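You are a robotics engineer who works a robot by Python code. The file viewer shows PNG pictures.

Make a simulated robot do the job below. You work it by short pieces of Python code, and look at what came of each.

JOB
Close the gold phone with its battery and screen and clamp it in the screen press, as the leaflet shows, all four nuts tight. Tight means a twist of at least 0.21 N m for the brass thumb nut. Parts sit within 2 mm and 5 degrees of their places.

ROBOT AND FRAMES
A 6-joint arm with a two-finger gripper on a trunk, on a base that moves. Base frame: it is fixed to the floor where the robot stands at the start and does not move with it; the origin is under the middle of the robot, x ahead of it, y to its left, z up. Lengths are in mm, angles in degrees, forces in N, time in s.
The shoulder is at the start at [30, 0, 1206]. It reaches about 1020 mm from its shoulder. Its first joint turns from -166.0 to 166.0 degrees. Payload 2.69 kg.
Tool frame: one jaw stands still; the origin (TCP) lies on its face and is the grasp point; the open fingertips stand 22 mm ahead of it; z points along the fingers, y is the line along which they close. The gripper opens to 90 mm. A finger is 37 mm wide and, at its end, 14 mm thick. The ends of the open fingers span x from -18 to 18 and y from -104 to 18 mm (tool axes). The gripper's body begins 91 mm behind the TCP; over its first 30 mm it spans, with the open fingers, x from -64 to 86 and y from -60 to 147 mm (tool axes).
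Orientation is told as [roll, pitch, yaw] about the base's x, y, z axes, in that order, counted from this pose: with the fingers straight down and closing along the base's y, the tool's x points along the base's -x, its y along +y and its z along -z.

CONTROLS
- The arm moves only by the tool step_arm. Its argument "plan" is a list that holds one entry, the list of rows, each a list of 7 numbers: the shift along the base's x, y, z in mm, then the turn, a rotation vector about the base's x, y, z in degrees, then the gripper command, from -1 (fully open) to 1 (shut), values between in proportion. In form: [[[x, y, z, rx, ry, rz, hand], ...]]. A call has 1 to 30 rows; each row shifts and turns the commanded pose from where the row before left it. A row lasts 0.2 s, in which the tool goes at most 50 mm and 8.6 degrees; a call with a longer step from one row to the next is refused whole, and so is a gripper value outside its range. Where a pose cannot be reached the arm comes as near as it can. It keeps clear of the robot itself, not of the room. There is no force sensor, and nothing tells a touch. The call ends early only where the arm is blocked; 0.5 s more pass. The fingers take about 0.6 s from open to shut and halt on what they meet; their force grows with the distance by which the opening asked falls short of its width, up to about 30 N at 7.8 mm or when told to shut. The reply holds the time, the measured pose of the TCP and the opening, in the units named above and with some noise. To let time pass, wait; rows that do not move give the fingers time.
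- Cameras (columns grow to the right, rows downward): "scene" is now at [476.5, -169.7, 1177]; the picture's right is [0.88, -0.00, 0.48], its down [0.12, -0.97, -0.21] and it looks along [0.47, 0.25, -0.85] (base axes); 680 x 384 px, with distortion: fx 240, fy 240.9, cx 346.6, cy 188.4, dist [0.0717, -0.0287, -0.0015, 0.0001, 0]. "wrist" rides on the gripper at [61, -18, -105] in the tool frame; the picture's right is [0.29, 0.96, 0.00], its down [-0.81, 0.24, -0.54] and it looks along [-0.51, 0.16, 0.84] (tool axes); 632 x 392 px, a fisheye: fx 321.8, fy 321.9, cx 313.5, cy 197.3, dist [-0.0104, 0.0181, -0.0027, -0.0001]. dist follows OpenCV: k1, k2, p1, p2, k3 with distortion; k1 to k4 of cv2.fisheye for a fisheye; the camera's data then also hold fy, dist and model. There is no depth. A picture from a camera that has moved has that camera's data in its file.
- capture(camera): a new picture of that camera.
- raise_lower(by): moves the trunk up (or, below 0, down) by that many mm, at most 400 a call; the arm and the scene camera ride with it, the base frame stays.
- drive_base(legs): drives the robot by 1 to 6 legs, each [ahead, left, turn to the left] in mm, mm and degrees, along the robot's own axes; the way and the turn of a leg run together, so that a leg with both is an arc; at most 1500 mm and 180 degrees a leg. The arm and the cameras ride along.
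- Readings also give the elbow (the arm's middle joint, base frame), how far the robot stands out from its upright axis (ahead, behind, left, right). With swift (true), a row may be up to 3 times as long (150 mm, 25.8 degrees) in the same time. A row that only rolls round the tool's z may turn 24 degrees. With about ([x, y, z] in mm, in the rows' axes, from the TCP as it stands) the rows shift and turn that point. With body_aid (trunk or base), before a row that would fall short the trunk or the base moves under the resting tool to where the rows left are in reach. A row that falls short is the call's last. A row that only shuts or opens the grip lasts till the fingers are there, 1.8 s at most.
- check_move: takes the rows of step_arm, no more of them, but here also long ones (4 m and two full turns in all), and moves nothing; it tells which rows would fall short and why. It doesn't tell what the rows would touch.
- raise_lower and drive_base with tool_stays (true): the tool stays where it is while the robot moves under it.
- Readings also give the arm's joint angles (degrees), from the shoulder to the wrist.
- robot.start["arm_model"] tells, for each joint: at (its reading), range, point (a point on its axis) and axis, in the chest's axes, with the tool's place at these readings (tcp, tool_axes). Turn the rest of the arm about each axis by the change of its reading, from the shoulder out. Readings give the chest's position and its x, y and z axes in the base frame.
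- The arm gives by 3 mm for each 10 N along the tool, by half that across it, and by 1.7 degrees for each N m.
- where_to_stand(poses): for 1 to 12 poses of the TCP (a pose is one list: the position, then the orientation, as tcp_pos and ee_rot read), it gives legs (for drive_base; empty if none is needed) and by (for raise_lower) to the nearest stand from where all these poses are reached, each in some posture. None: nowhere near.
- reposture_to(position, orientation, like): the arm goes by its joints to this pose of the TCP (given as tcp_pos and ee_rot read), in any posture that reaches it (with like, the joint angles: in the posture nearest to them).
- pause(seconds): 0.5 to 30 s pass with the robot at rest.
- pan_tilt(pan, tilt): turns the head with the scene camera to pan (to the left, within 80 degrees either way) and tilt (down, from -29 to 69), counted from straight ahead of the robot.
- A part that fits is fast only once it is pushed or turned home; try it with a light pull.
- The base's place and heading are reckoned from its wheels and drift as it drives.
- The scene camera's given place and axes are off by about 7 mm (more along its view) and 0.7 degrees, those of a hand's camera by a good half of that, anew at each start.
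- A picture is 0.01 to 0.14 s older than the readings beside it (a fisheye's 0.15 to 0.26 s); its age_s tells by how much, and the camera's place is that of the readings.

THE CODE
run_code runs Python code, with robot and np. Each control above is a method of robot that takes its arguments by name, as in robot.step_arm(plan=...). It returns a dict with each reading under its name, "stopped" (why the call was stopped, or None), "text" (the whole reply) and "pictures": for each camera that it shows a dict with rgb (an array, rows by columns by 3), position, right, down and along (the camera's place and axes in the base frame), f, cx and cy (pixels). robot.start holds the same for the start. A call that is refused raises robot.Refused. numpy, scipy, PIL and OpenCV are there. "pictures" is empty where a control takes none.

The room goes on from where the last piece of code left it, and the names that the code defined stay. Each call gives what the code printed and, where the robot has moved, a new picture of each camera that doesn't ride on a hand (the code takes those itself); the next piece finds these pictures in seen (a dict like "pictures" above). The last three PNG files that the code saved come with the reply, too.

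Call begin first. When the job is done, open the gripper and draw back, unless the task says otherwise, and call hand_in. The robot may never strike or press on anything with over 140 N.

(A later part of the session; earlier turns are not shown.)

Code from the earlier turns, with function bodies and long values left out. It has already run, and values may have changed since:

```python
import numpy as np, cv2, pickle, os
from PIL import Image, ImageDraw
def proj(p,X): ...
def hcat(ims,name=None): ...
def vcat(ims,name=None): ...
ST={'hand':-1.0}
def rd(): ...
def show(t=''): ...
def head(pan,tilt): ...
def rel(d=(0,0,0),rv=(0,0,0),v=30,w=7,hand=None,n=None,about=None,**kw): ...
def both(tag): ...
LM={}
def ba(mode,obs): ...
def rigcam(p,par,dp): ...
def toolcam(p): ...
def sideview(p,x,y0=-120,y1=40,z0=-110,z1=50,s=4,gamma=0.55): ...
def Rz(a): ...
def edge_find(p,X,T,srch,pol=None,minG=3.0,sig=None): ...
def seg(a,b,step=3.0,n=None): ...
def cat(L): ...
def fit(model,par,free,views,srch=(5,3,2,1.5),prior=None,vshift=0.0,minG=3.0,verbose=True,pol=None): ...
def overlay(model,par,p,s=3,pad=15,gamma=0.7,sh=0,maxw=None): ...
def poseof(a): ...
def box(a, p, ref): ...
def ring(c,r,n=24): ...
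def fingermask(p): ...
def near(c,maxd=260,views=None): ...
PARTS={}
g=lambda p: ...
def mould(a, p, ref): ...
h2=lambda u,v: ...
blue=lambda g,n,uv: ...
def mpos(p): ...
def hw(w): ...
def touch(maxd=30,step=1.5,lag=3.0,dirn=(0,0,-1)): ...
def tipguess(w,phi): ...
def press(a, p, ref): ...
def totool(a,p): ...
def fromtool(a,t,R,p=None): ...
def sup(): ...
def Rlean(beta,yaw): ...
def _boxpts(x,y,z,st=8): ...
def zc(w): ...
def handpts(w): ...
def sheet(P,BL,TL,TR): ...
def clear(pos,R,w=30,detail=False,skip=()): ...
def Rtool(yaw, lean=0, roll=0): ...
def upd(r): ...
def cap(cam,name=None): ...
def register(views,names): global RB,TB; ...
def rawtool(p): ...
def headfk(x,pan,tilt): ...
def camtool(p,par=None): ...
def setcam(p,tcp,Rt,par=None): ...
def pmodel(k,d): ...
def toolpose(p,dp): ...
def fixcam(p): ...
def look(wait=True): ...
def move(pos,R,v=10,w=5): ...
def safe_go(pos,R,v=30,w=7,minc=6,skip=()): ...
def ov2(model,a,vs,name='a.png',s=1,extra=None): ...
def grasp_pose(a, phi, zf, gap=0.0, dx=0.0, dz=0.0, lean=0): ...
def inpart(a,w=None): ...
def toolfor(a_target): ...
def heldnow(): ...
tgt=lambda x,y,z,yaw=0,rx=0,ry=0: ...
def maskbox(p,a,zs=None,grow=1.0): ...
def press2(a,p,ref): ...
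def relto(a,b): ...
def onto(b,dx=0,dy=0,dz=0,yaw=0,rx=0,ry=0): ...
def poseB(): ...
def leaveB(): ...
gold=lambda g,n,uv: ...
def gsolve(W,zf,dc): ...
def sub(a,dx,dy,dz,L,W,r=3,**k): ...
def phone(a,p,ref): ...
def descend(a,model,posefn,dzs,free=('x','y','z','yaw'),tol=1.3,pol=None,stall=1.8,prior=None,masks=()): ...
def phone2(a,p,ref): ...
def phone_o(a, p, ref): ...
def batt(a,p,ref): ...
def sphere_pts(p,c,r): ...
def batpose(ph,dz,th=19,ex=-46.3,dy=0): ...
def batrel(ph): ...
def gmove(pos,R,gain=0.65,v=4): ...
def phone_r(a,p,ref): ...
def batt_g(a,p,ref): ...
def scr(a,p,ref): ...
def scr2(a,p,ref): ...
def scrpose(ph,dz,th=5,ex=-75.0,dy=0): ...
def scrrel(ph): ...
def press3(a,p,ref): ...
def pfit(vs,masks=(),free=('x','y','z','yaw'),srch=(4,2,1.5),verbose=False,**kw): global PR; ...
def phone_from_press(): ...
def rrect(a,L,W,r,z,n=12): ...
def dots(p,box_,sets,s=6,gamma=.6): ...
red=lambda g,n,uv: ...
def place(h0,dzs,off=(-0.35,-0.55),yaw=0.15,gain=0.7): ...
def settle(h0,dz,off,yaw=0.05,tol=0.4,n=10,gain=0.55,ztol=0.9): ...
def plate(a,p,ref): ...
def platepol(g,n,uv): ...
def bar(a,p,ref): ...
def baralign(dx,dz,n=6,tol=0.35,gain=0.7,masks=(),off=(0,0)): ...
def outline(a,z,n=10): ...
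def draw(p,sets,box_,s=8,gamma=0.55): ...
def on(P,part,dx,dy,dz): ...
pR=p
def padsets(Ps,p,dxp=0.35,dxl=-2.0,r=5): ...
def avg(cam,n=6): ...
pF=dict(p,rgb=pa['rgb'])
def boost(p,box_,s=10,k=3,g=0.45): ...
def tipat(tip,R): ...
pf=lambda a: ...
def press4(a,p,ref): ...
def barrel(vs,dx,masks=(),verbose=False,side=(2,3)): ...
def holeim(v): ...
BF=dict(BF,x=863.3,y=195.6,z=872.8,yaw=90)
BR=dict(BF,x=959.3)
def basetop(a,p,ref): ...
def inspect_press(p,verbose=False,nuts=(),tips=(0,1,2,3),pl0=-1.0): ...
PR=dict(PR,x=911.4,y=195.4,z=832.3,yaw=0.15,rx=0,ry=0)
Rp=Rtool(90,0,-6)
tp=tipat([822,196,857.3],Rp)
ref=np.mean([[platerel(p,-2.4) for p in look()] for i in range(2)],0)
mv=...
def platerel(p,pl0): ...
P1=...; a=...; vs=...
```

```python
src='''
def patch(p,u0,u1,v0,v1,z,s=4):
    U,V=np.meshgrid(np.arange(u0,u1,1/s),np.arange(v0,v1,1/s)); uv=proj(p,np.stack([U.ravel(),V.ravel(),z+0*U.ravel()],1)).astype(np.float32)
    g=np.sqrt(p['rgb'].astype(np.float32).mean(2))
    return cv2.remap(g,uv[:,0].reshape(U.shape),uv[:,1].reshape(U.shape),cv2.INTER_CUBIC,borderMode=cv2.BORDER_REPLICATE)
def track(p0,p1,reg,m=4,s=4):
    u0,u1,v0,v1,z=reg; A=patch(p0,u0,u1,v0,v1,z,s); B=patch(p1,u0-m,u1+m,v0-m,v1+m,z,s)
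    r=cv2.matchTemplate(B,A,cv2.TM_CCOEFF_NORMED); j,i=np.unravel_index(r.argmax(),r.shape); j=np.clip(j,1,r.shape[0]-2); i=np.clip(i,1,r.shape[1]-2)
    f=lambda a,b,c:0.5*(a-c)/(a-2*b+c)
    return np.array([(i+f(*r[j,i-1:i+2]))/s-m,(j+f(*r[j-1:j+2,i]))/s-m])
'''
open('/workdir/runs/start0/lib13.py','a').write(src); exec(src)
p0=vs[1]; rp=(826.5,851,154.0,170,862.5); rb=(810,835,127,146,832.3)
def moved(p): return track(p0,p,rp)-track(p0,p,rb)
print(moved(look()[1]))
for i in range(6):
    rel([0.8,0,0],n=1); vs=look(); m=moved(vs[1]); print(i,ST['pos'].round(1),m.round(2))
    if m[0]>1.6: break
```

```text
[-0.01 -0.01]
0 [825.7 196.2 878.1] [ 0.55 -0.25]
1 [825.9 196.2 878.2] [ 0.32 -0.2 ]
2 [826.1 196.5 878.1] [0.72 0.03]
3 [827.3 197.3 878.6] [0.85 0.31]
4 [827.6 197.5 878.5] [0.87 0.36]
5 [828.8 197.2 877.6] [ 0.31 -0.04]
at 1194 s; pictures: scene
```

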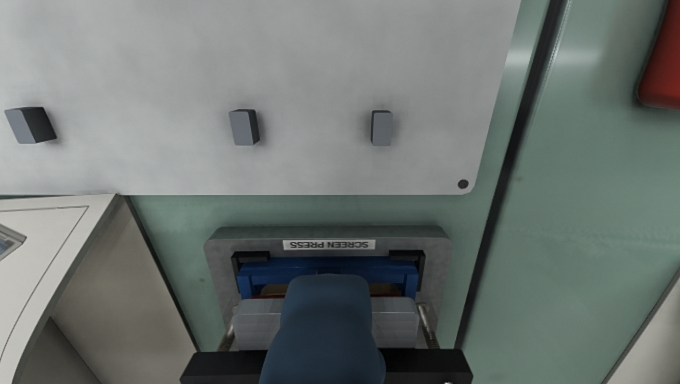

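```python
p1=vs[1]; h1=vs[0]
rel([-5,0,0],v=2); rel([0,0,45],v=10)
safe_go([810,235,930],Rtool(90)); safe_go([880,240,935],Rtool(90)); safe_go([960,215,932],Rtool(90)); head(0,10); vs=look()
P1,a=inspect_press(vs[0],True,pl0=-1)
hcat([draw(p0,[],(200,0,420,180),s=3,gamma=0.9),draw(p1,[],(200,0,420,180),s=3,gamma=0.9)],'a.png')
```

```text
{'x': 911.5, 'y': 195.42, 'z': 832.6, 'yaw': 0.17, 'rx': 0.04, 'ry': -0.31} n [64, 66] med 0.20 in 0.95 
{'x': 909.24, 'y': 195.65, 'z': 863.22, 'yaw': 0.27} n [77] med 0.10 in 0.99 
plate [-2.1   0.26 30.64] [0.   0.   0.11]
at 1201 s; pictures: scene, a.png
```

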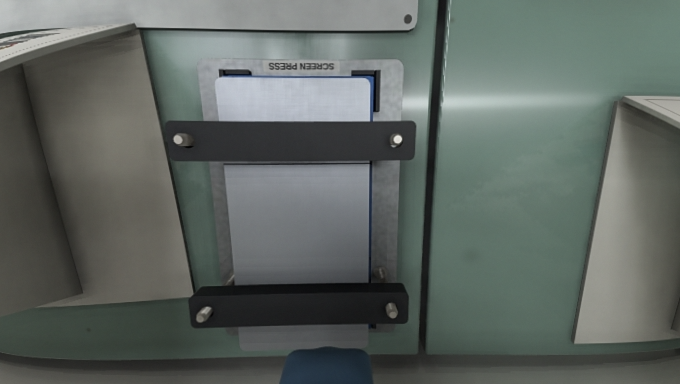

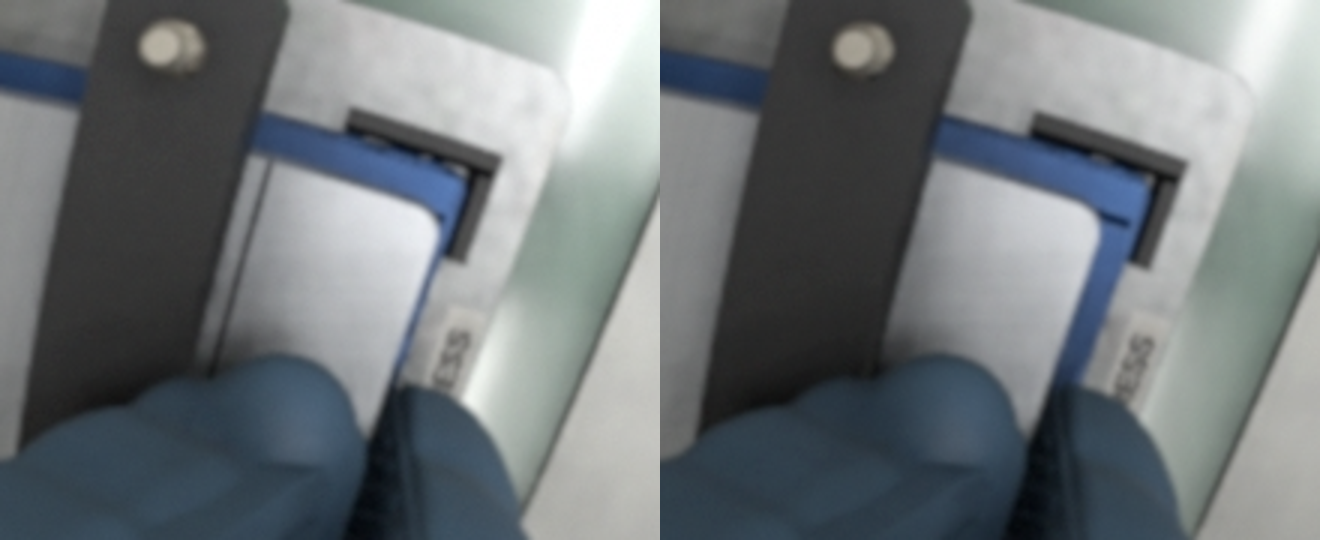

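```python
P1,a=inspect_press(vs[0],True,pl0=2)
print(track(p0,p1,rp,m=7),track(p0,p1,rb,m=7))
hcat([overlay(plate,a,vs[0],s=3,pad=40),boost(h1,(225,255,445,335),4,k=2,g=0.55)],'a.png')
```

```text
{'x': 911.5, 'y': 195.42, 'z': 832.6, 'yaw': 0.17, 'rx': 0.04, 'ry': -0.31} n [64, 66] med 0.20 in 0.95 
{'x': 913.01, 'y': 195.64, 'z': 863.17, 'yaw': 0.23} n [96] med 0.10 in 0.95 
plate [ 1.67  0.24 30.56] [0.   0.   0.06]
[ 3.66 -0.04] [3.35 0.  ]
at 1201 s; pictures: a.png
```

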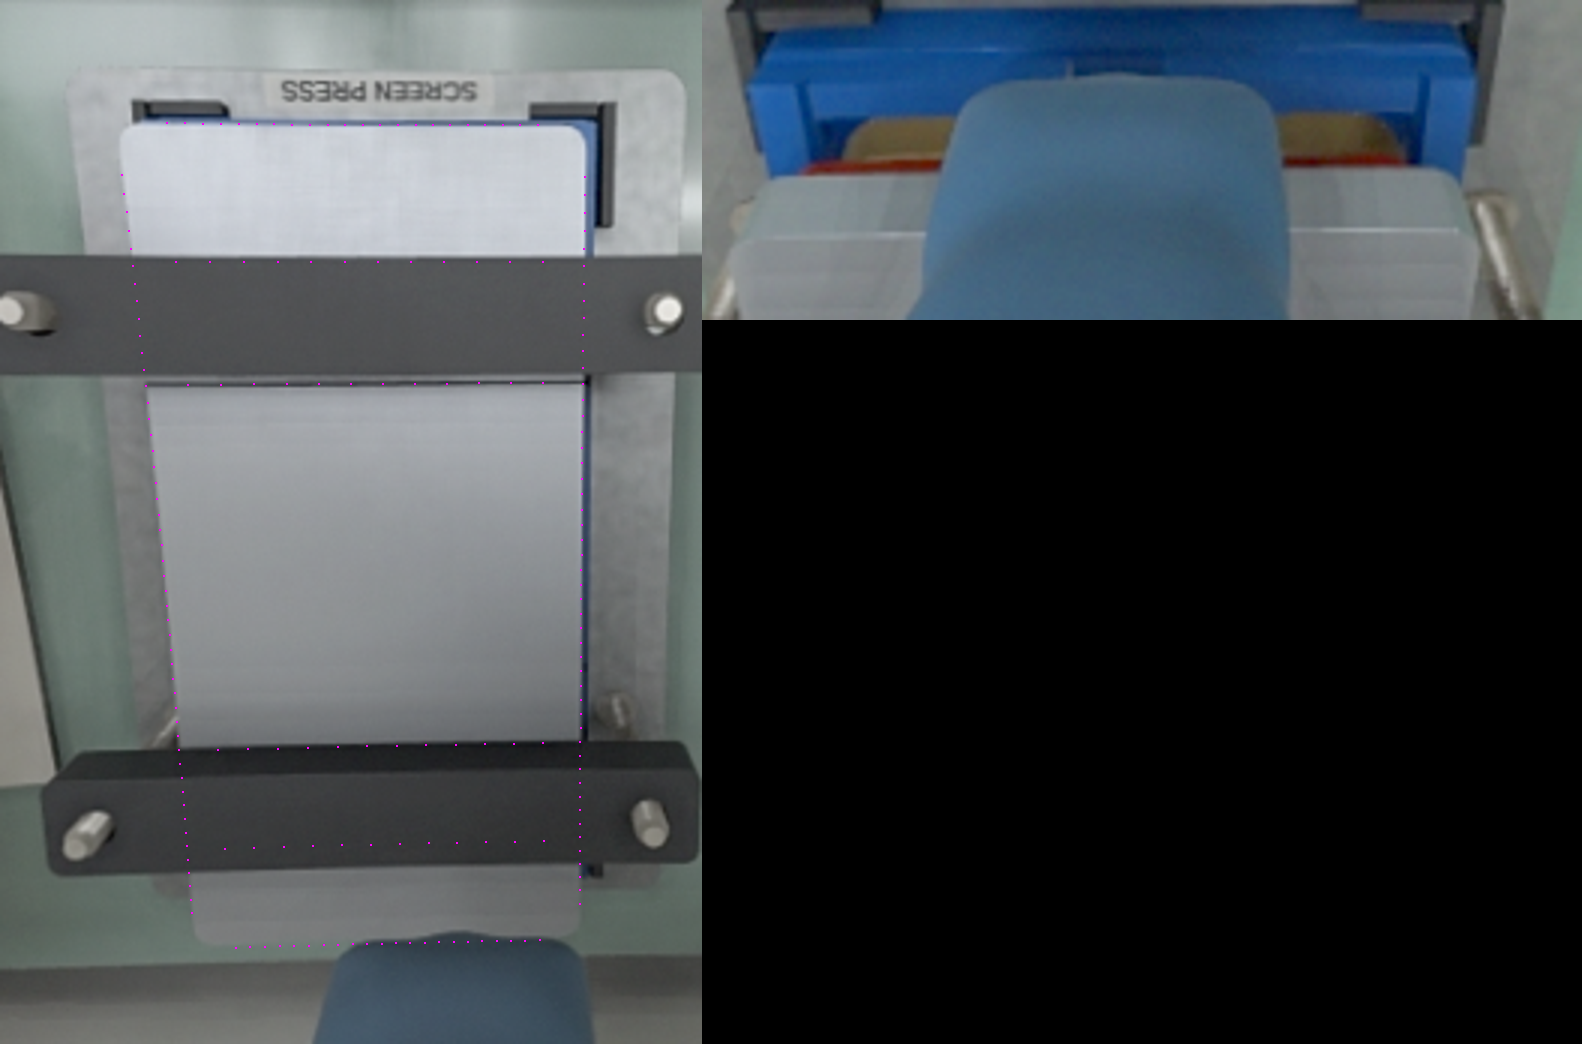

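```python
PARTS['plate']=dict(PARTS['plate'],x=913.0)
rel(hand=hw(6),n=2)
safe_go([905,260,935],Rtool(45)); safe_go([905,270,930],Rtool(0)); head(0,30)
safe_go([911,282,900],Rtool(0),v=15); safe_go([911,282,862],Rtool(0),v=10)
rd(); pR2=look()[0]; pR2['rgb']=avg('scene',6)['rgb']; pR2.pop('fl',None)
safe_go([911,282,900],Rtool(0),v=15); safe_go([785,272,900],Rtool(0),v=20); safe_go([785,272,858],Rtool(0),v=10)
pF2=look()[0]; pF2['rgb']=avg('scene',6)['rgb']; pF2.pop('fl',None)
vcat([hcat([boost(pF,(395,255,475,310),10,k=2),boost(pR,(425,255,505,310),10,k=2)]),hcat([boost(pF2,(395,255,475,310),10,k=2),boost(pR2,(425,255,505,310),10,k=2)])],'a.png')
```

```text
at 1214 s; pictures: scene, a.png
```

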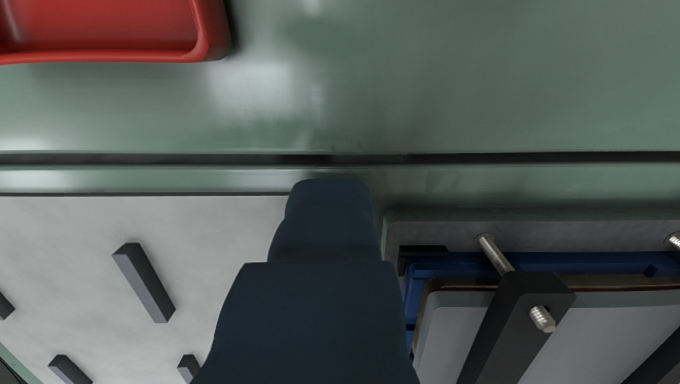

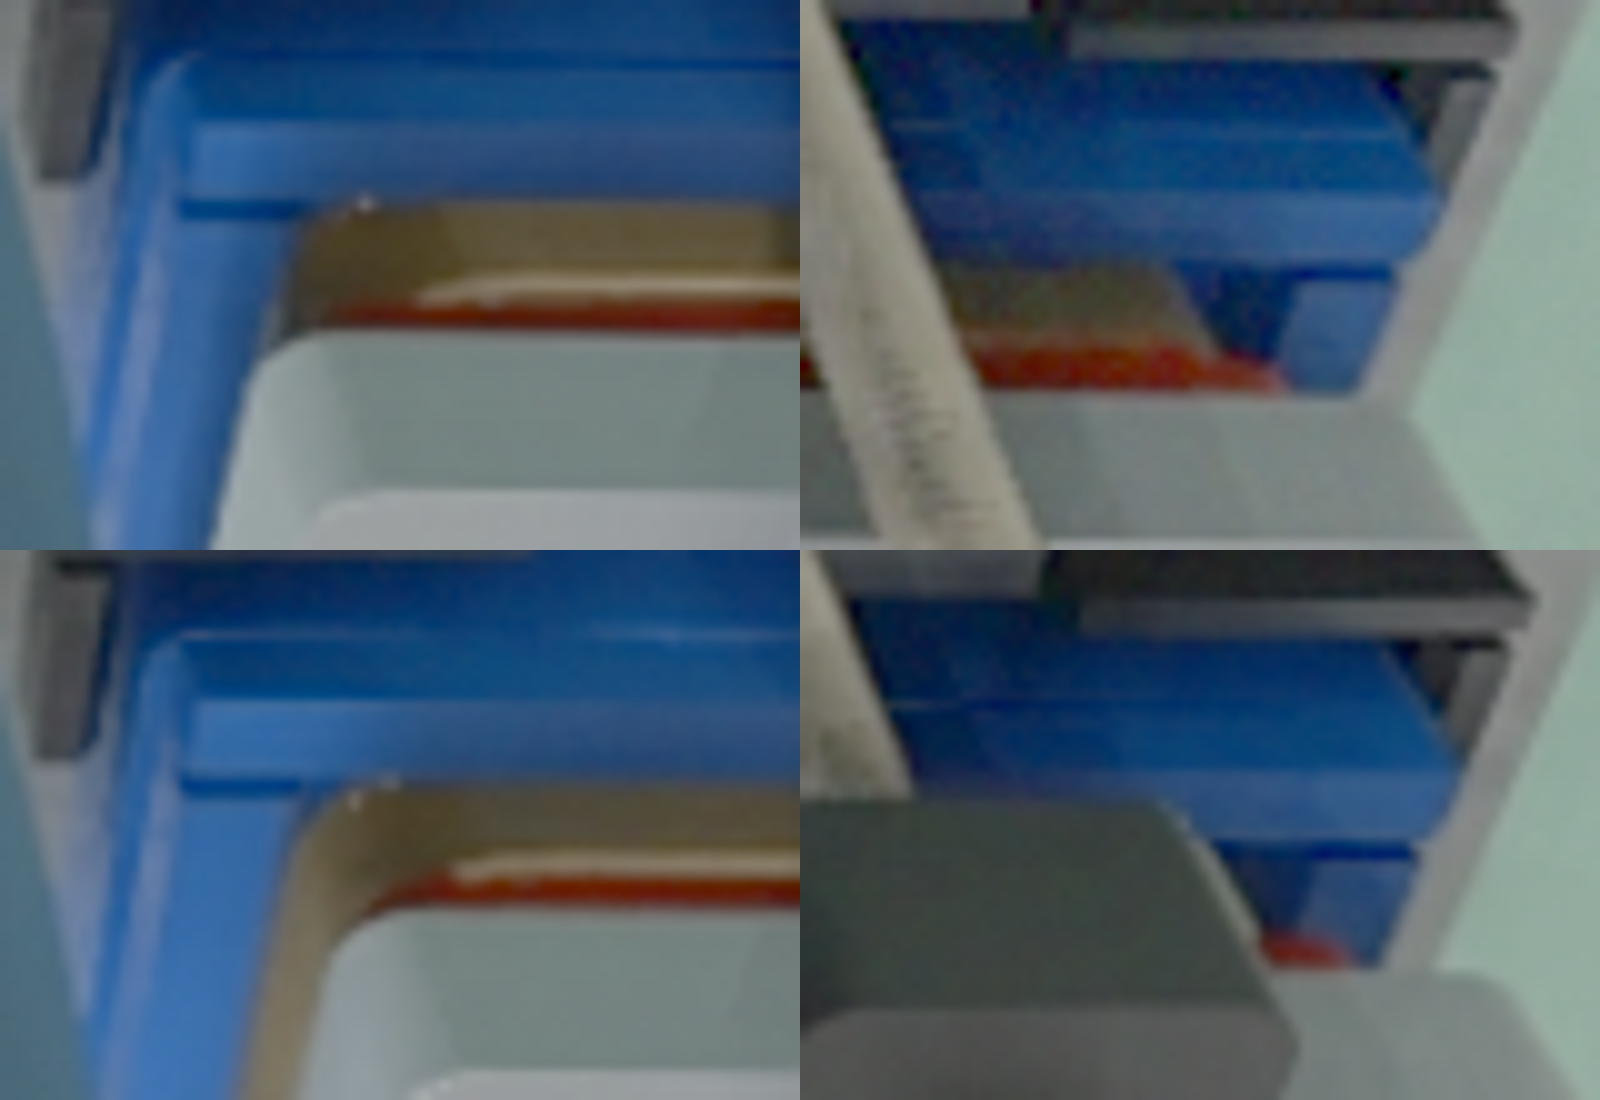

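```python
safe_go([785,272,925],Rtool(0),v=20); head(0,12); rel(hand=hw(3),n=2)
safe_go([880,245,935],Rtool(60)); safe_go([917,230,930],Rtool(90)); 
Rp=Rtool(90); tp=tipat([917,201,862.5],Rp); print(clear(tp,Rp,3,detail=True))
safe_go(tp+[0,0,22],Rp,v=12,minc=4); move(tp+[0,0,4],Rp,v=4)
vs=look(); show()
P1,a=inspect_press(vs[0],True,pl0=1.6)
hcat([overlay(lambda aa,p,r:cat([basetop(P1,p,P1),press3(dict(P1,use=''),p,P1),plate(aa,p,r)]),a,p,s=1,pad=700) for p in vs],'a.png')
```

```text
{('cam', 'leaf'): 12}
 pos [917.42 200.51 890.65] rpy [ 0.    0.   90.08] w 3.5 q [-13.6, 47.2, 0.0, 75.8, 0.0, 56.7, -76.4] t 1223.5
{'x': 911.36, 'y': 195.53, 'z': 832.85, 'yaw': 0.21, 'rx': -0.13, 'ry': -0.46} n [31, 42] med 0.10 in 0.92 
{'x': 912.48, 'y': 195.67, 'z': 862.79, 'yaw': 0.31} n [69] med 0.12 in 0.99 
plate [ 1.36  0.07 29.93] [ 0.  -0.   0.1]
at 1224 s; pictures: scene, a.png
```

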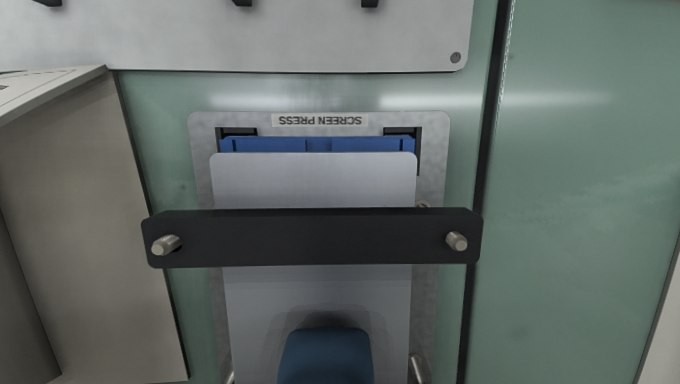

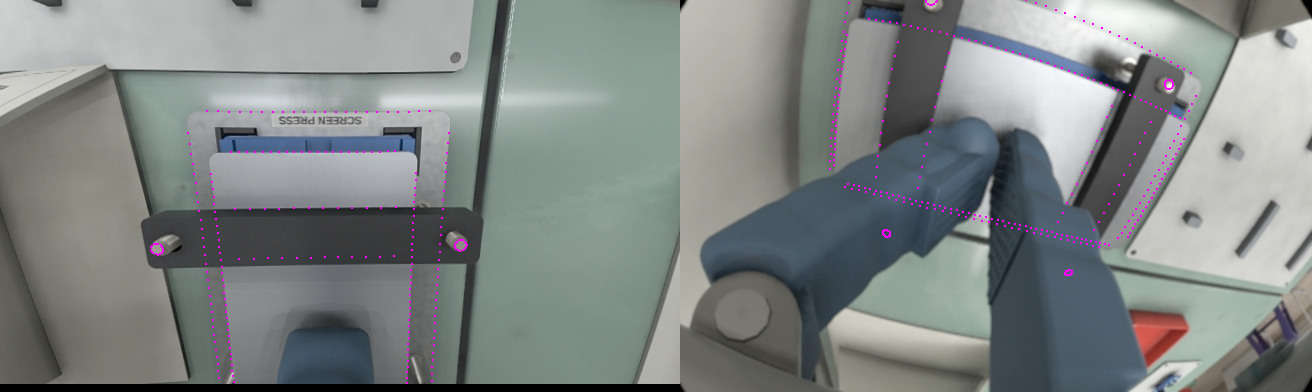

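```python
def pmeas(pl0):
    vs=look(); p=vs[0]; q=p
    for m in (BF,BR): q=maskbox(q,m,grow=1.5)
    qb=maskbox(q,dict(PARTS['plate'],x=PR['x']+pl0))
    def mdl(a,pp,ref): return press3(dict(a,use='',studs=(0,1)),pp,ref) if pp.get('tag')=='tips' else basetop(a,pp,ref)
    P1=fit(mdl,PR,['x','y','z','yaw'],[dict(p,tag='tips'),qb],srch=(4,2,1.5),prior=dict(z=1),verbose=False)
    a=fit(plate,on(P1,dict(PARTS['plate'],top=True),pl0,0,30.2),['x','y','yaw'],[q],pol=platepol,srch=(5,3,1.5),verbose=False)
    d,r_=relto(a,P1); return np.array([d[0],d[1],r_[2]])
print(pmeas(1.4))
for i in range(9):
    rel([0,0,-1.3],n=1); m=pmeas(1.4); print(i,ST['pos'].round(1),m)
    if i==0: zs=[]
    zs.append(ST['pos'][2])
    if i>=4 and zs[-1]>zs[-3]-1.0: break
```

```text
[ 1.46  0.07 -0.01]
0 [916.5 200.5 889.2] [1.21 0.22 0.09]
1 [916.6 200.1 887.8] [1.04 0.47 0.27]
2 [917.  199.6 886.5] [1.17 0.3  0.15]
3 [917.  199.5 884.6] [ 1.45  0.   -0.05]
4 [916.9 200.1 884.7] [ 1.45  0.09 -0.02]
5 [917.5 200.4 884.9] [ 1.56  0.08 -0.07]
at 1229 s; pictures: scene
```

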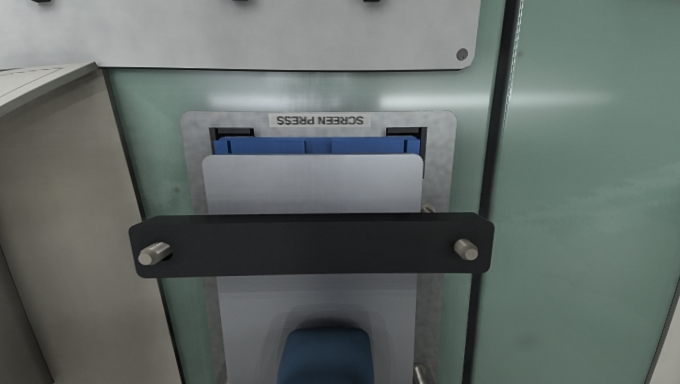

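```python
m=np.array([1.5,0,0])
for i in range(6):
    rel([-0.6,0,0],n=1); m=pmeas(m[0]); print(i,ST['pos'].round(1),m)
    if m[0]<0.45: break
```

```text
0 [917.5 200.4 884.9] [ 1.68  0.07 -0.07]
1 [917.5 200.4 884.9] [ 1.69  0.05 -0.03]
2 [916.  200.  884.6] [0.5  0.12 0.14]
3 [915.9 200.1 884.5] [0.28 0.18 0.14]
at 1231 s; pictures: scene
```

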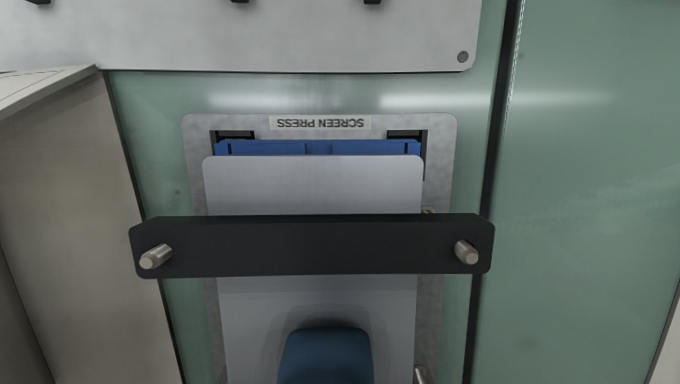

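```python
rel([0,0,7],v=3); print(pmeas(0.3)); rel([0,10,38],v=10)
safe_go([960,215,932],Rtool(90)); head(0,10); vs=look()
PARTS['plate']=dict(PARTS['plate'],x=911.5)
P1,a=inspect_press(vs[0],True,pl0=0.2); ptop=vs[0]
rel(hand=hw(6),n=2)
safe_go([905,260,935],Rtool(45)); safe_go([905,270,930],Rtool(0)); head(0,30)
safe_go([911,282,900],Rtool(0),v=15); safe_go([911,282,862],Rtool(0),v=10)
pR3=look()[0]; pR3['rgb']=avg('scene',6)['rgb']; pR3.pop('fl',None)
safe_go([911,282,900],Rtool(0),v=15); safe_go([785,272,900],Rtool(0),v=20); safe_go([785,272,858],Rtool(0),v=10)
pF3=look()[0]; pF3['rgb']=avg('scene',6)['rgb']; pF3.pop('fl',None)
vcat([hcat([boost(pF2,(395,255,475,310),10,k=2),boost(pR2,(425,255,505,310),10,k=2)]),hcat([boost(pF3,(395,255,475,310),10,k=2),boost(pR3,(425,255,505,310),10,k=2)])],'a.png')
```

```text
[0.13 0.3  0.19]
{'x': 911.27, 'y': 195.25, 'z': 832.37, 'yaw': 0.17, 'rx': -0.03, 'ry': -0.3} n [63, 67] med 0.19 in 0.95 
{'x': 912.01, 'y': 195.55, 'z': 863.04, 'yaw': 0.22} n [81] med 0.11 in 0.90 
plate [ 0.9   0.28 30.67] [ 0.   -0.    0.05]
at 1248 s; pictures: scene, a.png
```

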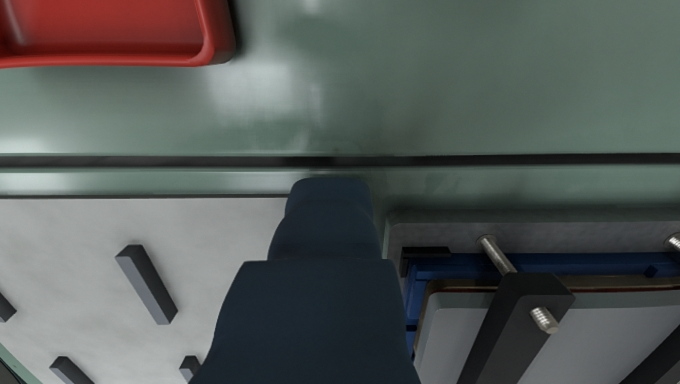

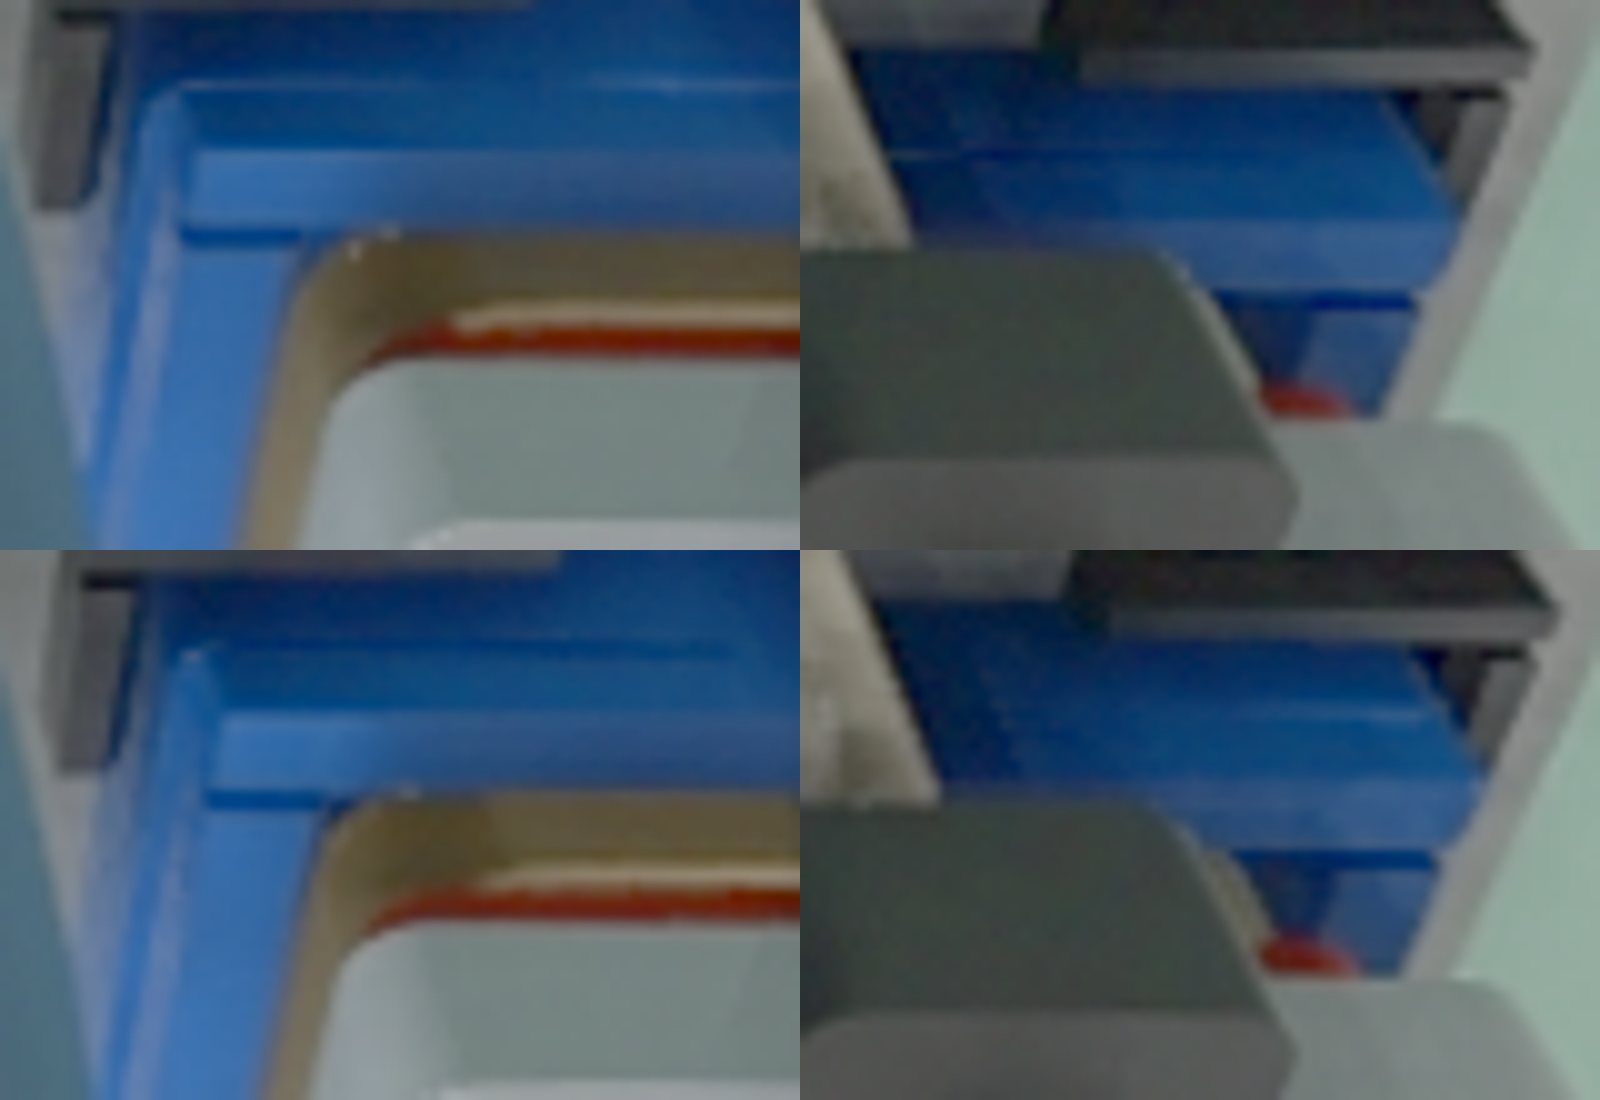

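```python
safe_go([785,272,925],Rtool(0),v=20); head(0,18); rel(hand=hw(40),n=2)
safe_go([720,190,930],Rtool(0)); safe_go([690,-100,925],Rtool(45)); safe_go([715,-300,905],Rtool(90))
vs=look(); show()
hcat([Image.fromarray(p['rgb']) for p in vs],'a.png')
print([LM['nut%d'%i] for i in range(4)])
```

```text
pos [ 713.04 -300.19  905.17] rpy [ 0.1   0.1  90.18] w 39.7 q [38.0, 33.5, 0.0, 99.6, -0.1, 46.8, -128.1] t 1257.7
[array([ 734.87, -291.44,  838.11]), array([ 732.11, -345.15,  838.14]), array([ 756.25, -390.39,  838.52]), array([ 733.91, -439.87,  838.35])]
at 1258 s; pictures: scene, a.png
```

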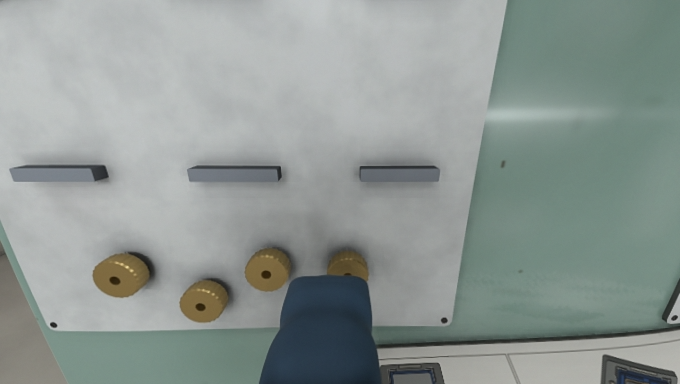

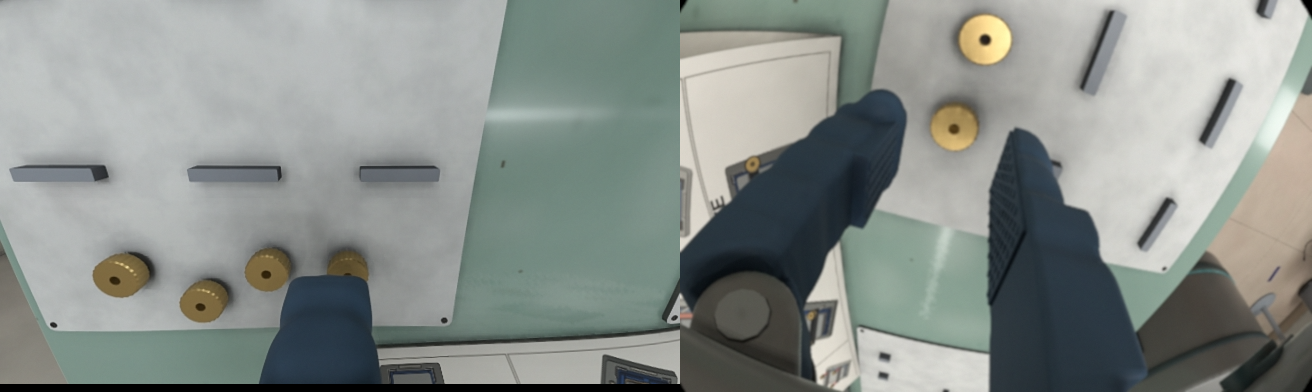

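```python
v_a=vs
safe_go([722,-252,862],Rtool(90),v=12); v_b=look()
src='''
def nut(a,p,ref):
    # origin: middle of the top face
    c,R=poseof(a); c0,R0_=poseof(ref); cam=R0_.T@(p['position']-c0); out=[]; use=a.get('use','hts')
    if 'h' in use: out.append(ring([0,0,0],a['hr'],20))
    d=cam[:2]/np.linalg.norm(cam[:2]); dist=np.linalg.norm(cam[:2])
    if 't' in use:
        X,T=ring([0,0,0],a['rt'],48); m=(X[:,:2]@d<-3)|(dist<14); out.append((X[m],T[m]))
    if 's' in use and dist>25:
        X,T=ring([0,0,-a['h']],a['rt'],48); m=X[:,:2]@d>6; out.append((X[m],T[m]))
        n=np.array([-d[1],d[0],0]); k=a['r']/dist; 
        for s in(1,-1):
            q=a['r']*(s*n*np.sqrt(1-k*k)+np.r_[d,0]*k); out.append(seg(q+[0,0,-2.5],q+[0,0,2.5-a['h']],n=6))
    X,T=cat(out); return X@R.T+c,T@R.T
'''
open('/workdir/runs/start0/lib13.py','a').write(src); exec(src)
N0=dict(x=734.9,y=-291.4,z=838.2,yaw=0,rx=0,ry=0,hr=3,rt=12.5,r=13,h=15)
N0=fit(nut,N0,['x','y','z','hr','rt','r','h'],v_b+[v_a[1]],srch=(4,3,2),vshift=0.5,verbose=2)
hcat([overlay(nut,N0,p,s=8,gamma=0.8,sh=N0['_sh'][i]) for i,p in enumerate(v_b)],'a.png')
hcat([Image.fromarray(p['rgb']) for p in v_b],'b.png')
```

```text
Traceback (most recent call last):
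  File "code158", line 20, in <module>
    N0=fit(nut,N0,['x','y','z','hr','rt','r','h'],v_b+[v_a[1]],srch=(4,3,2),vshift=0.5,verbose=2)
IndexError: boolean index did not match indexed array along axis 0; size of axis is 71 but size of corresponding boolean axis is 68
at 1260 s; pictures: scene
```

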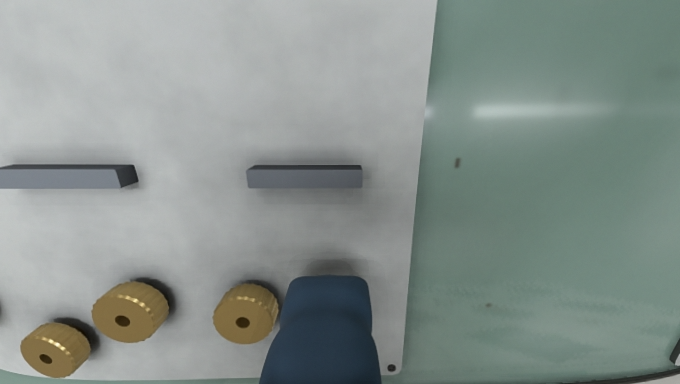

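```python
src='''
def nut(a,p,ref):
    # origin: middle of the top face
    c,R=poseof(a); c0,R0_=poseof(ref); cam=R0_.T@(p['position']-c0); out=[]; use=a.get('use','hts')
    if 'h' in use: out.append(ring([0,0,0],a['hr'],20))
    dist=np.linalg.norm(cam[:2]); d=cam[:2]/dist; U=ring([0,0,0],1,48)[0][:,:2]@d
    if 't' in use:
        X,T=ring([0,0,0],a['rt'],48); m=(U<-0.2)|(dist<14); out.append((X[m],T[m]))
    if 's' in use and dist>25:
        X,T=ring([0,0,-a['h']],a['rt'],48); m=U>0.55; out.append((X[m],T[m]))
        n=np.array([-d[1],d[0],0]); k=13/dist
        for s in(1,-1):
            q=a['r']*(s*n*np.sqrt(1-k*k)+np.r_[d,0]*k); out.append(seg(q+[0,0,-2.5],q+[0,0,2.5-a['h']],n=6))
    X,T=cat(out); return X@R.T+c,T@R.T
def brass(g,n,uv): return np.abs(g[...,0]-g[...,2])*0.8+np.linalg.norm(g,axis=2)*0.15
'''
open('/workdir/runs/start0/lib13.py','a').write(src); exec(src)
N0=fit(nut,N0,['x','y','z','hr','rt','r','h'],v_b+[v_a[1]],srch=(4,3,2),vshift=0.5,verbose=2,pol=brass,minG=1.5)
hcat([overlay(nut,N0,p,s=7,gamma=0.8,sh=N0['_sh'][i]) for i,p in enumerate(v_b)],'a.png')
hcat([Image.fromarray(p['rgb']) for p in v_b],'b.png')
```

```text
{'x': 735.58, 'y': -290.44, 'z': 839.77, 'hr': 2.78, 'rt': 13.22, 'r': 13.84, 'h': 12.26} n [53, 41, 59] med 0.20 in 0.83 shift [[-2.1, -0.0, -0.1], [0.1, -0.1, 0.2], [-0.1, 0.1, -2.6]]
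at 1260 s; pictures: a.png, b.png
```

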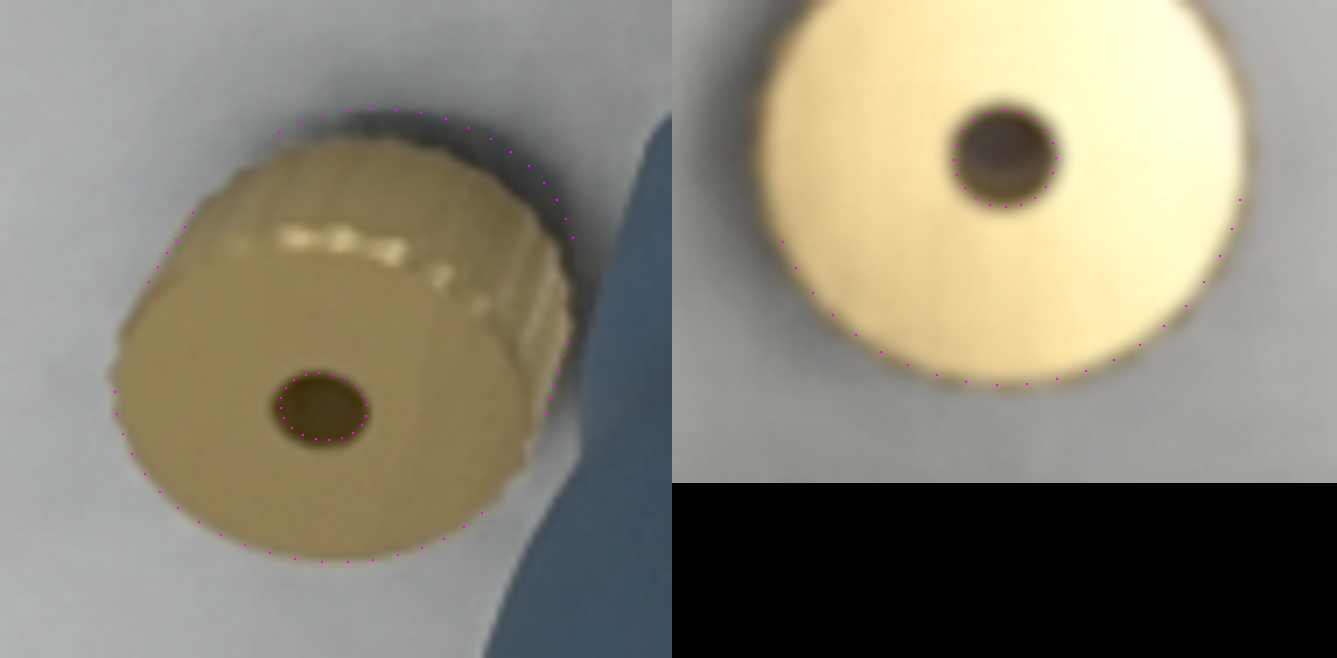

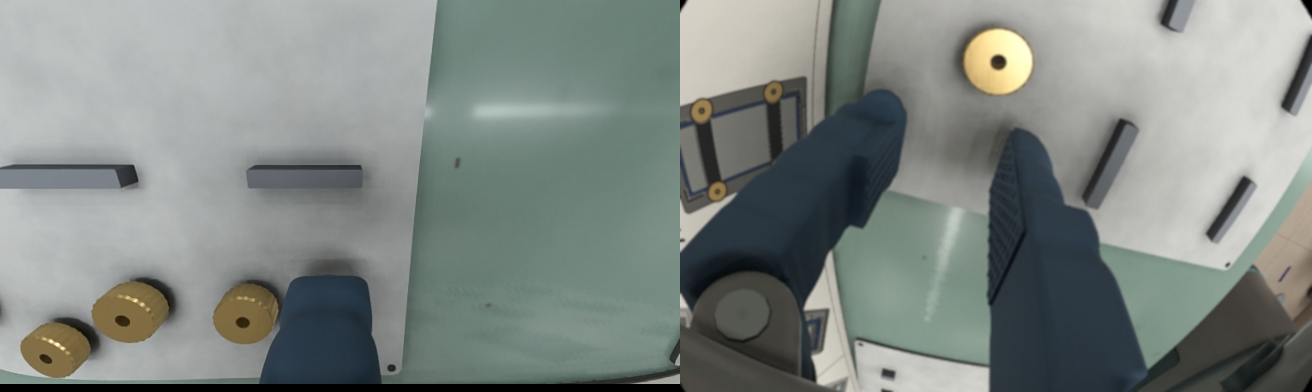

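```python
src='''
def chroma(p):
    g=p['rgb'].astype(np.float32); c=np.clip((g[...,0]-g[...,2])/(g[...,0]+g[...,2]+25),-0.02,0.3)
    q=dict(p); q.pop('fl',None); q['fl']=np.repeat((c*500+20)[...,None],3,2).astype(np.float32); q['tag']='chroma'; return q
def nut2(a,p,ref): return nut(dict(a,use=('ts' if 's' in a.get('use','hts') else 't') if p.get('tag')=='chroma' else 'h'),p,ref)
def nutfit(a,views,free=('x','y','z'),srch=(4,2.5,1.5),prior=None,verbose=False,**k):
    return fit(nut2,a,list(free),[chroma(p) for p in views]+list(views),srch=srch,minG=2,prior=prior,verbose=verbose,**k)
'''
open('/workdir/runs/start0/lib13.py','a').write(src); exec(src)
N0=dict(x=734.9,y=-291,z=838.5,yaw=0,rx=0,ry=0,hr=3,rt=13,r=13.5,h=12)
N0=nutfit(N0,v_b+[v_a[1]],['x','y','z','hr','rt','r','h'],verbose=True)
N1=nutfit(dict(N0,x=732.1,y=-345.1),[v_b[0],v_a[0],v_a[1]],['x','y','z','hr','rt','r','h'],verbose=True)
hcat([overlay(nut,N0,p,s=6,gamma=0.8) for i,p in enumerate(v_b)]+[overlay(nut,N1,v_b[0],s=6,gamma=0.8)],'a.png')
```

```text
{'x': 735.63, 'y': -290.4, 'z': 837.69, 'hr': 2.87, 'rt': 13.93, 'r': 14.86, 'h': 9.15} n [33, 20, 38, 15, 20, 20] med 0.45 in 0.68 
{'x': 732.79, 'y': -344.35, 'z': 837.36, 'hr': 2.57, 'rt': 14.16, 'r': 14.59, 'h': 8.87} n [40, 37, 48, 17, 20, 20] med 0.26 in 0.77
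at 1260 s; pictures: a.png
```

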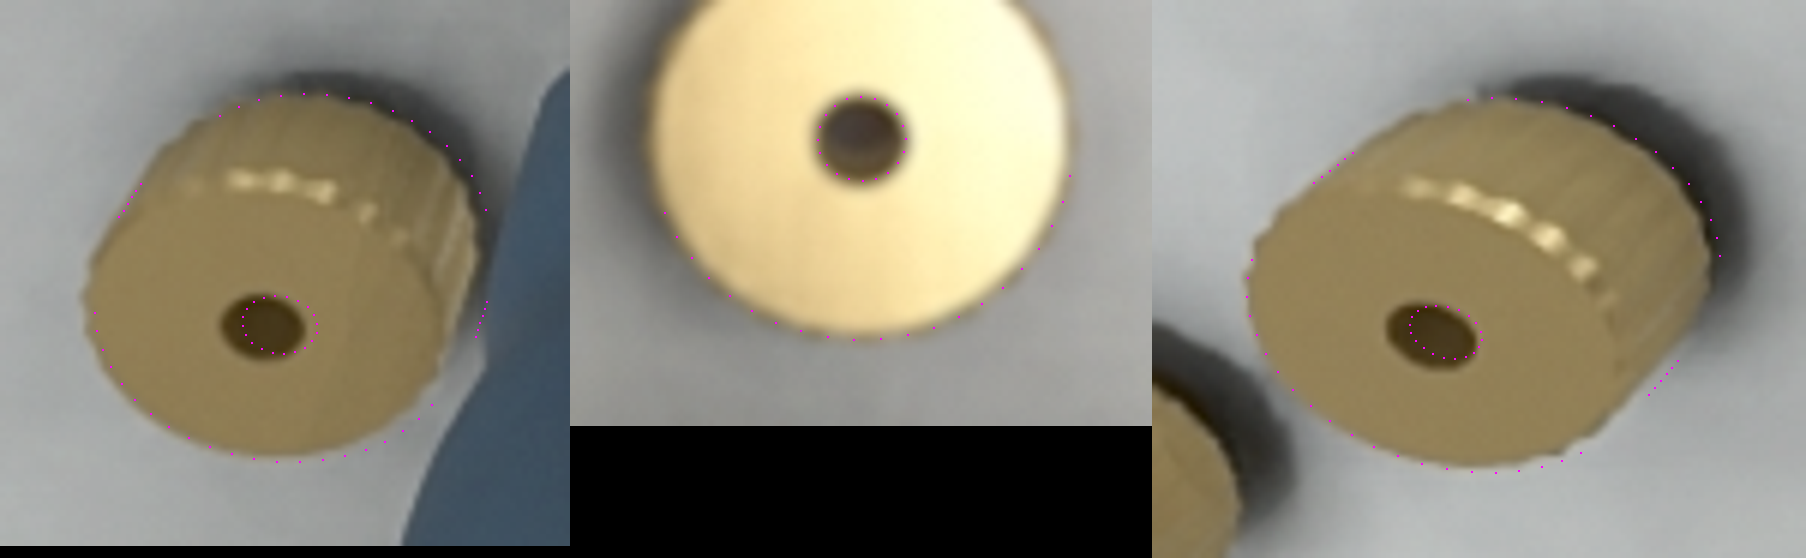

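```python
safe_go([722,-225,849],Rtool(90),v=10); head(25,18); p_=look()[0]; p_['rgb']=avg('scene',5)['rgb']
uv=proj(p_,np.array([LM['nut%d'%i] for i in range(4)])); print(uv)
if uv[3,0]<20:
    head(-25,18); p_=look()[0]; p_['rgb']=avg('scene',5)['rgb']; uv=proj(p_,np.array([LM['nut%d'%i] for i in range(4)])); print(uv)
u0,v0=(uv.min(0)-30).astype(int); u1,v1_=(uv.max(0)+40).astype(int)
boost(p_,(max(u0,0),max(v0-10,0),min(u1,680),min(v1_,384)),7,k=1,g=0.7).save('a.png')
```

```text
[[360.24 323.21]
 [270.5  286.39]
 [217.99 299.05]
 [162.26 252.13]]
at 1262 s; pictures: scene, a.png
```

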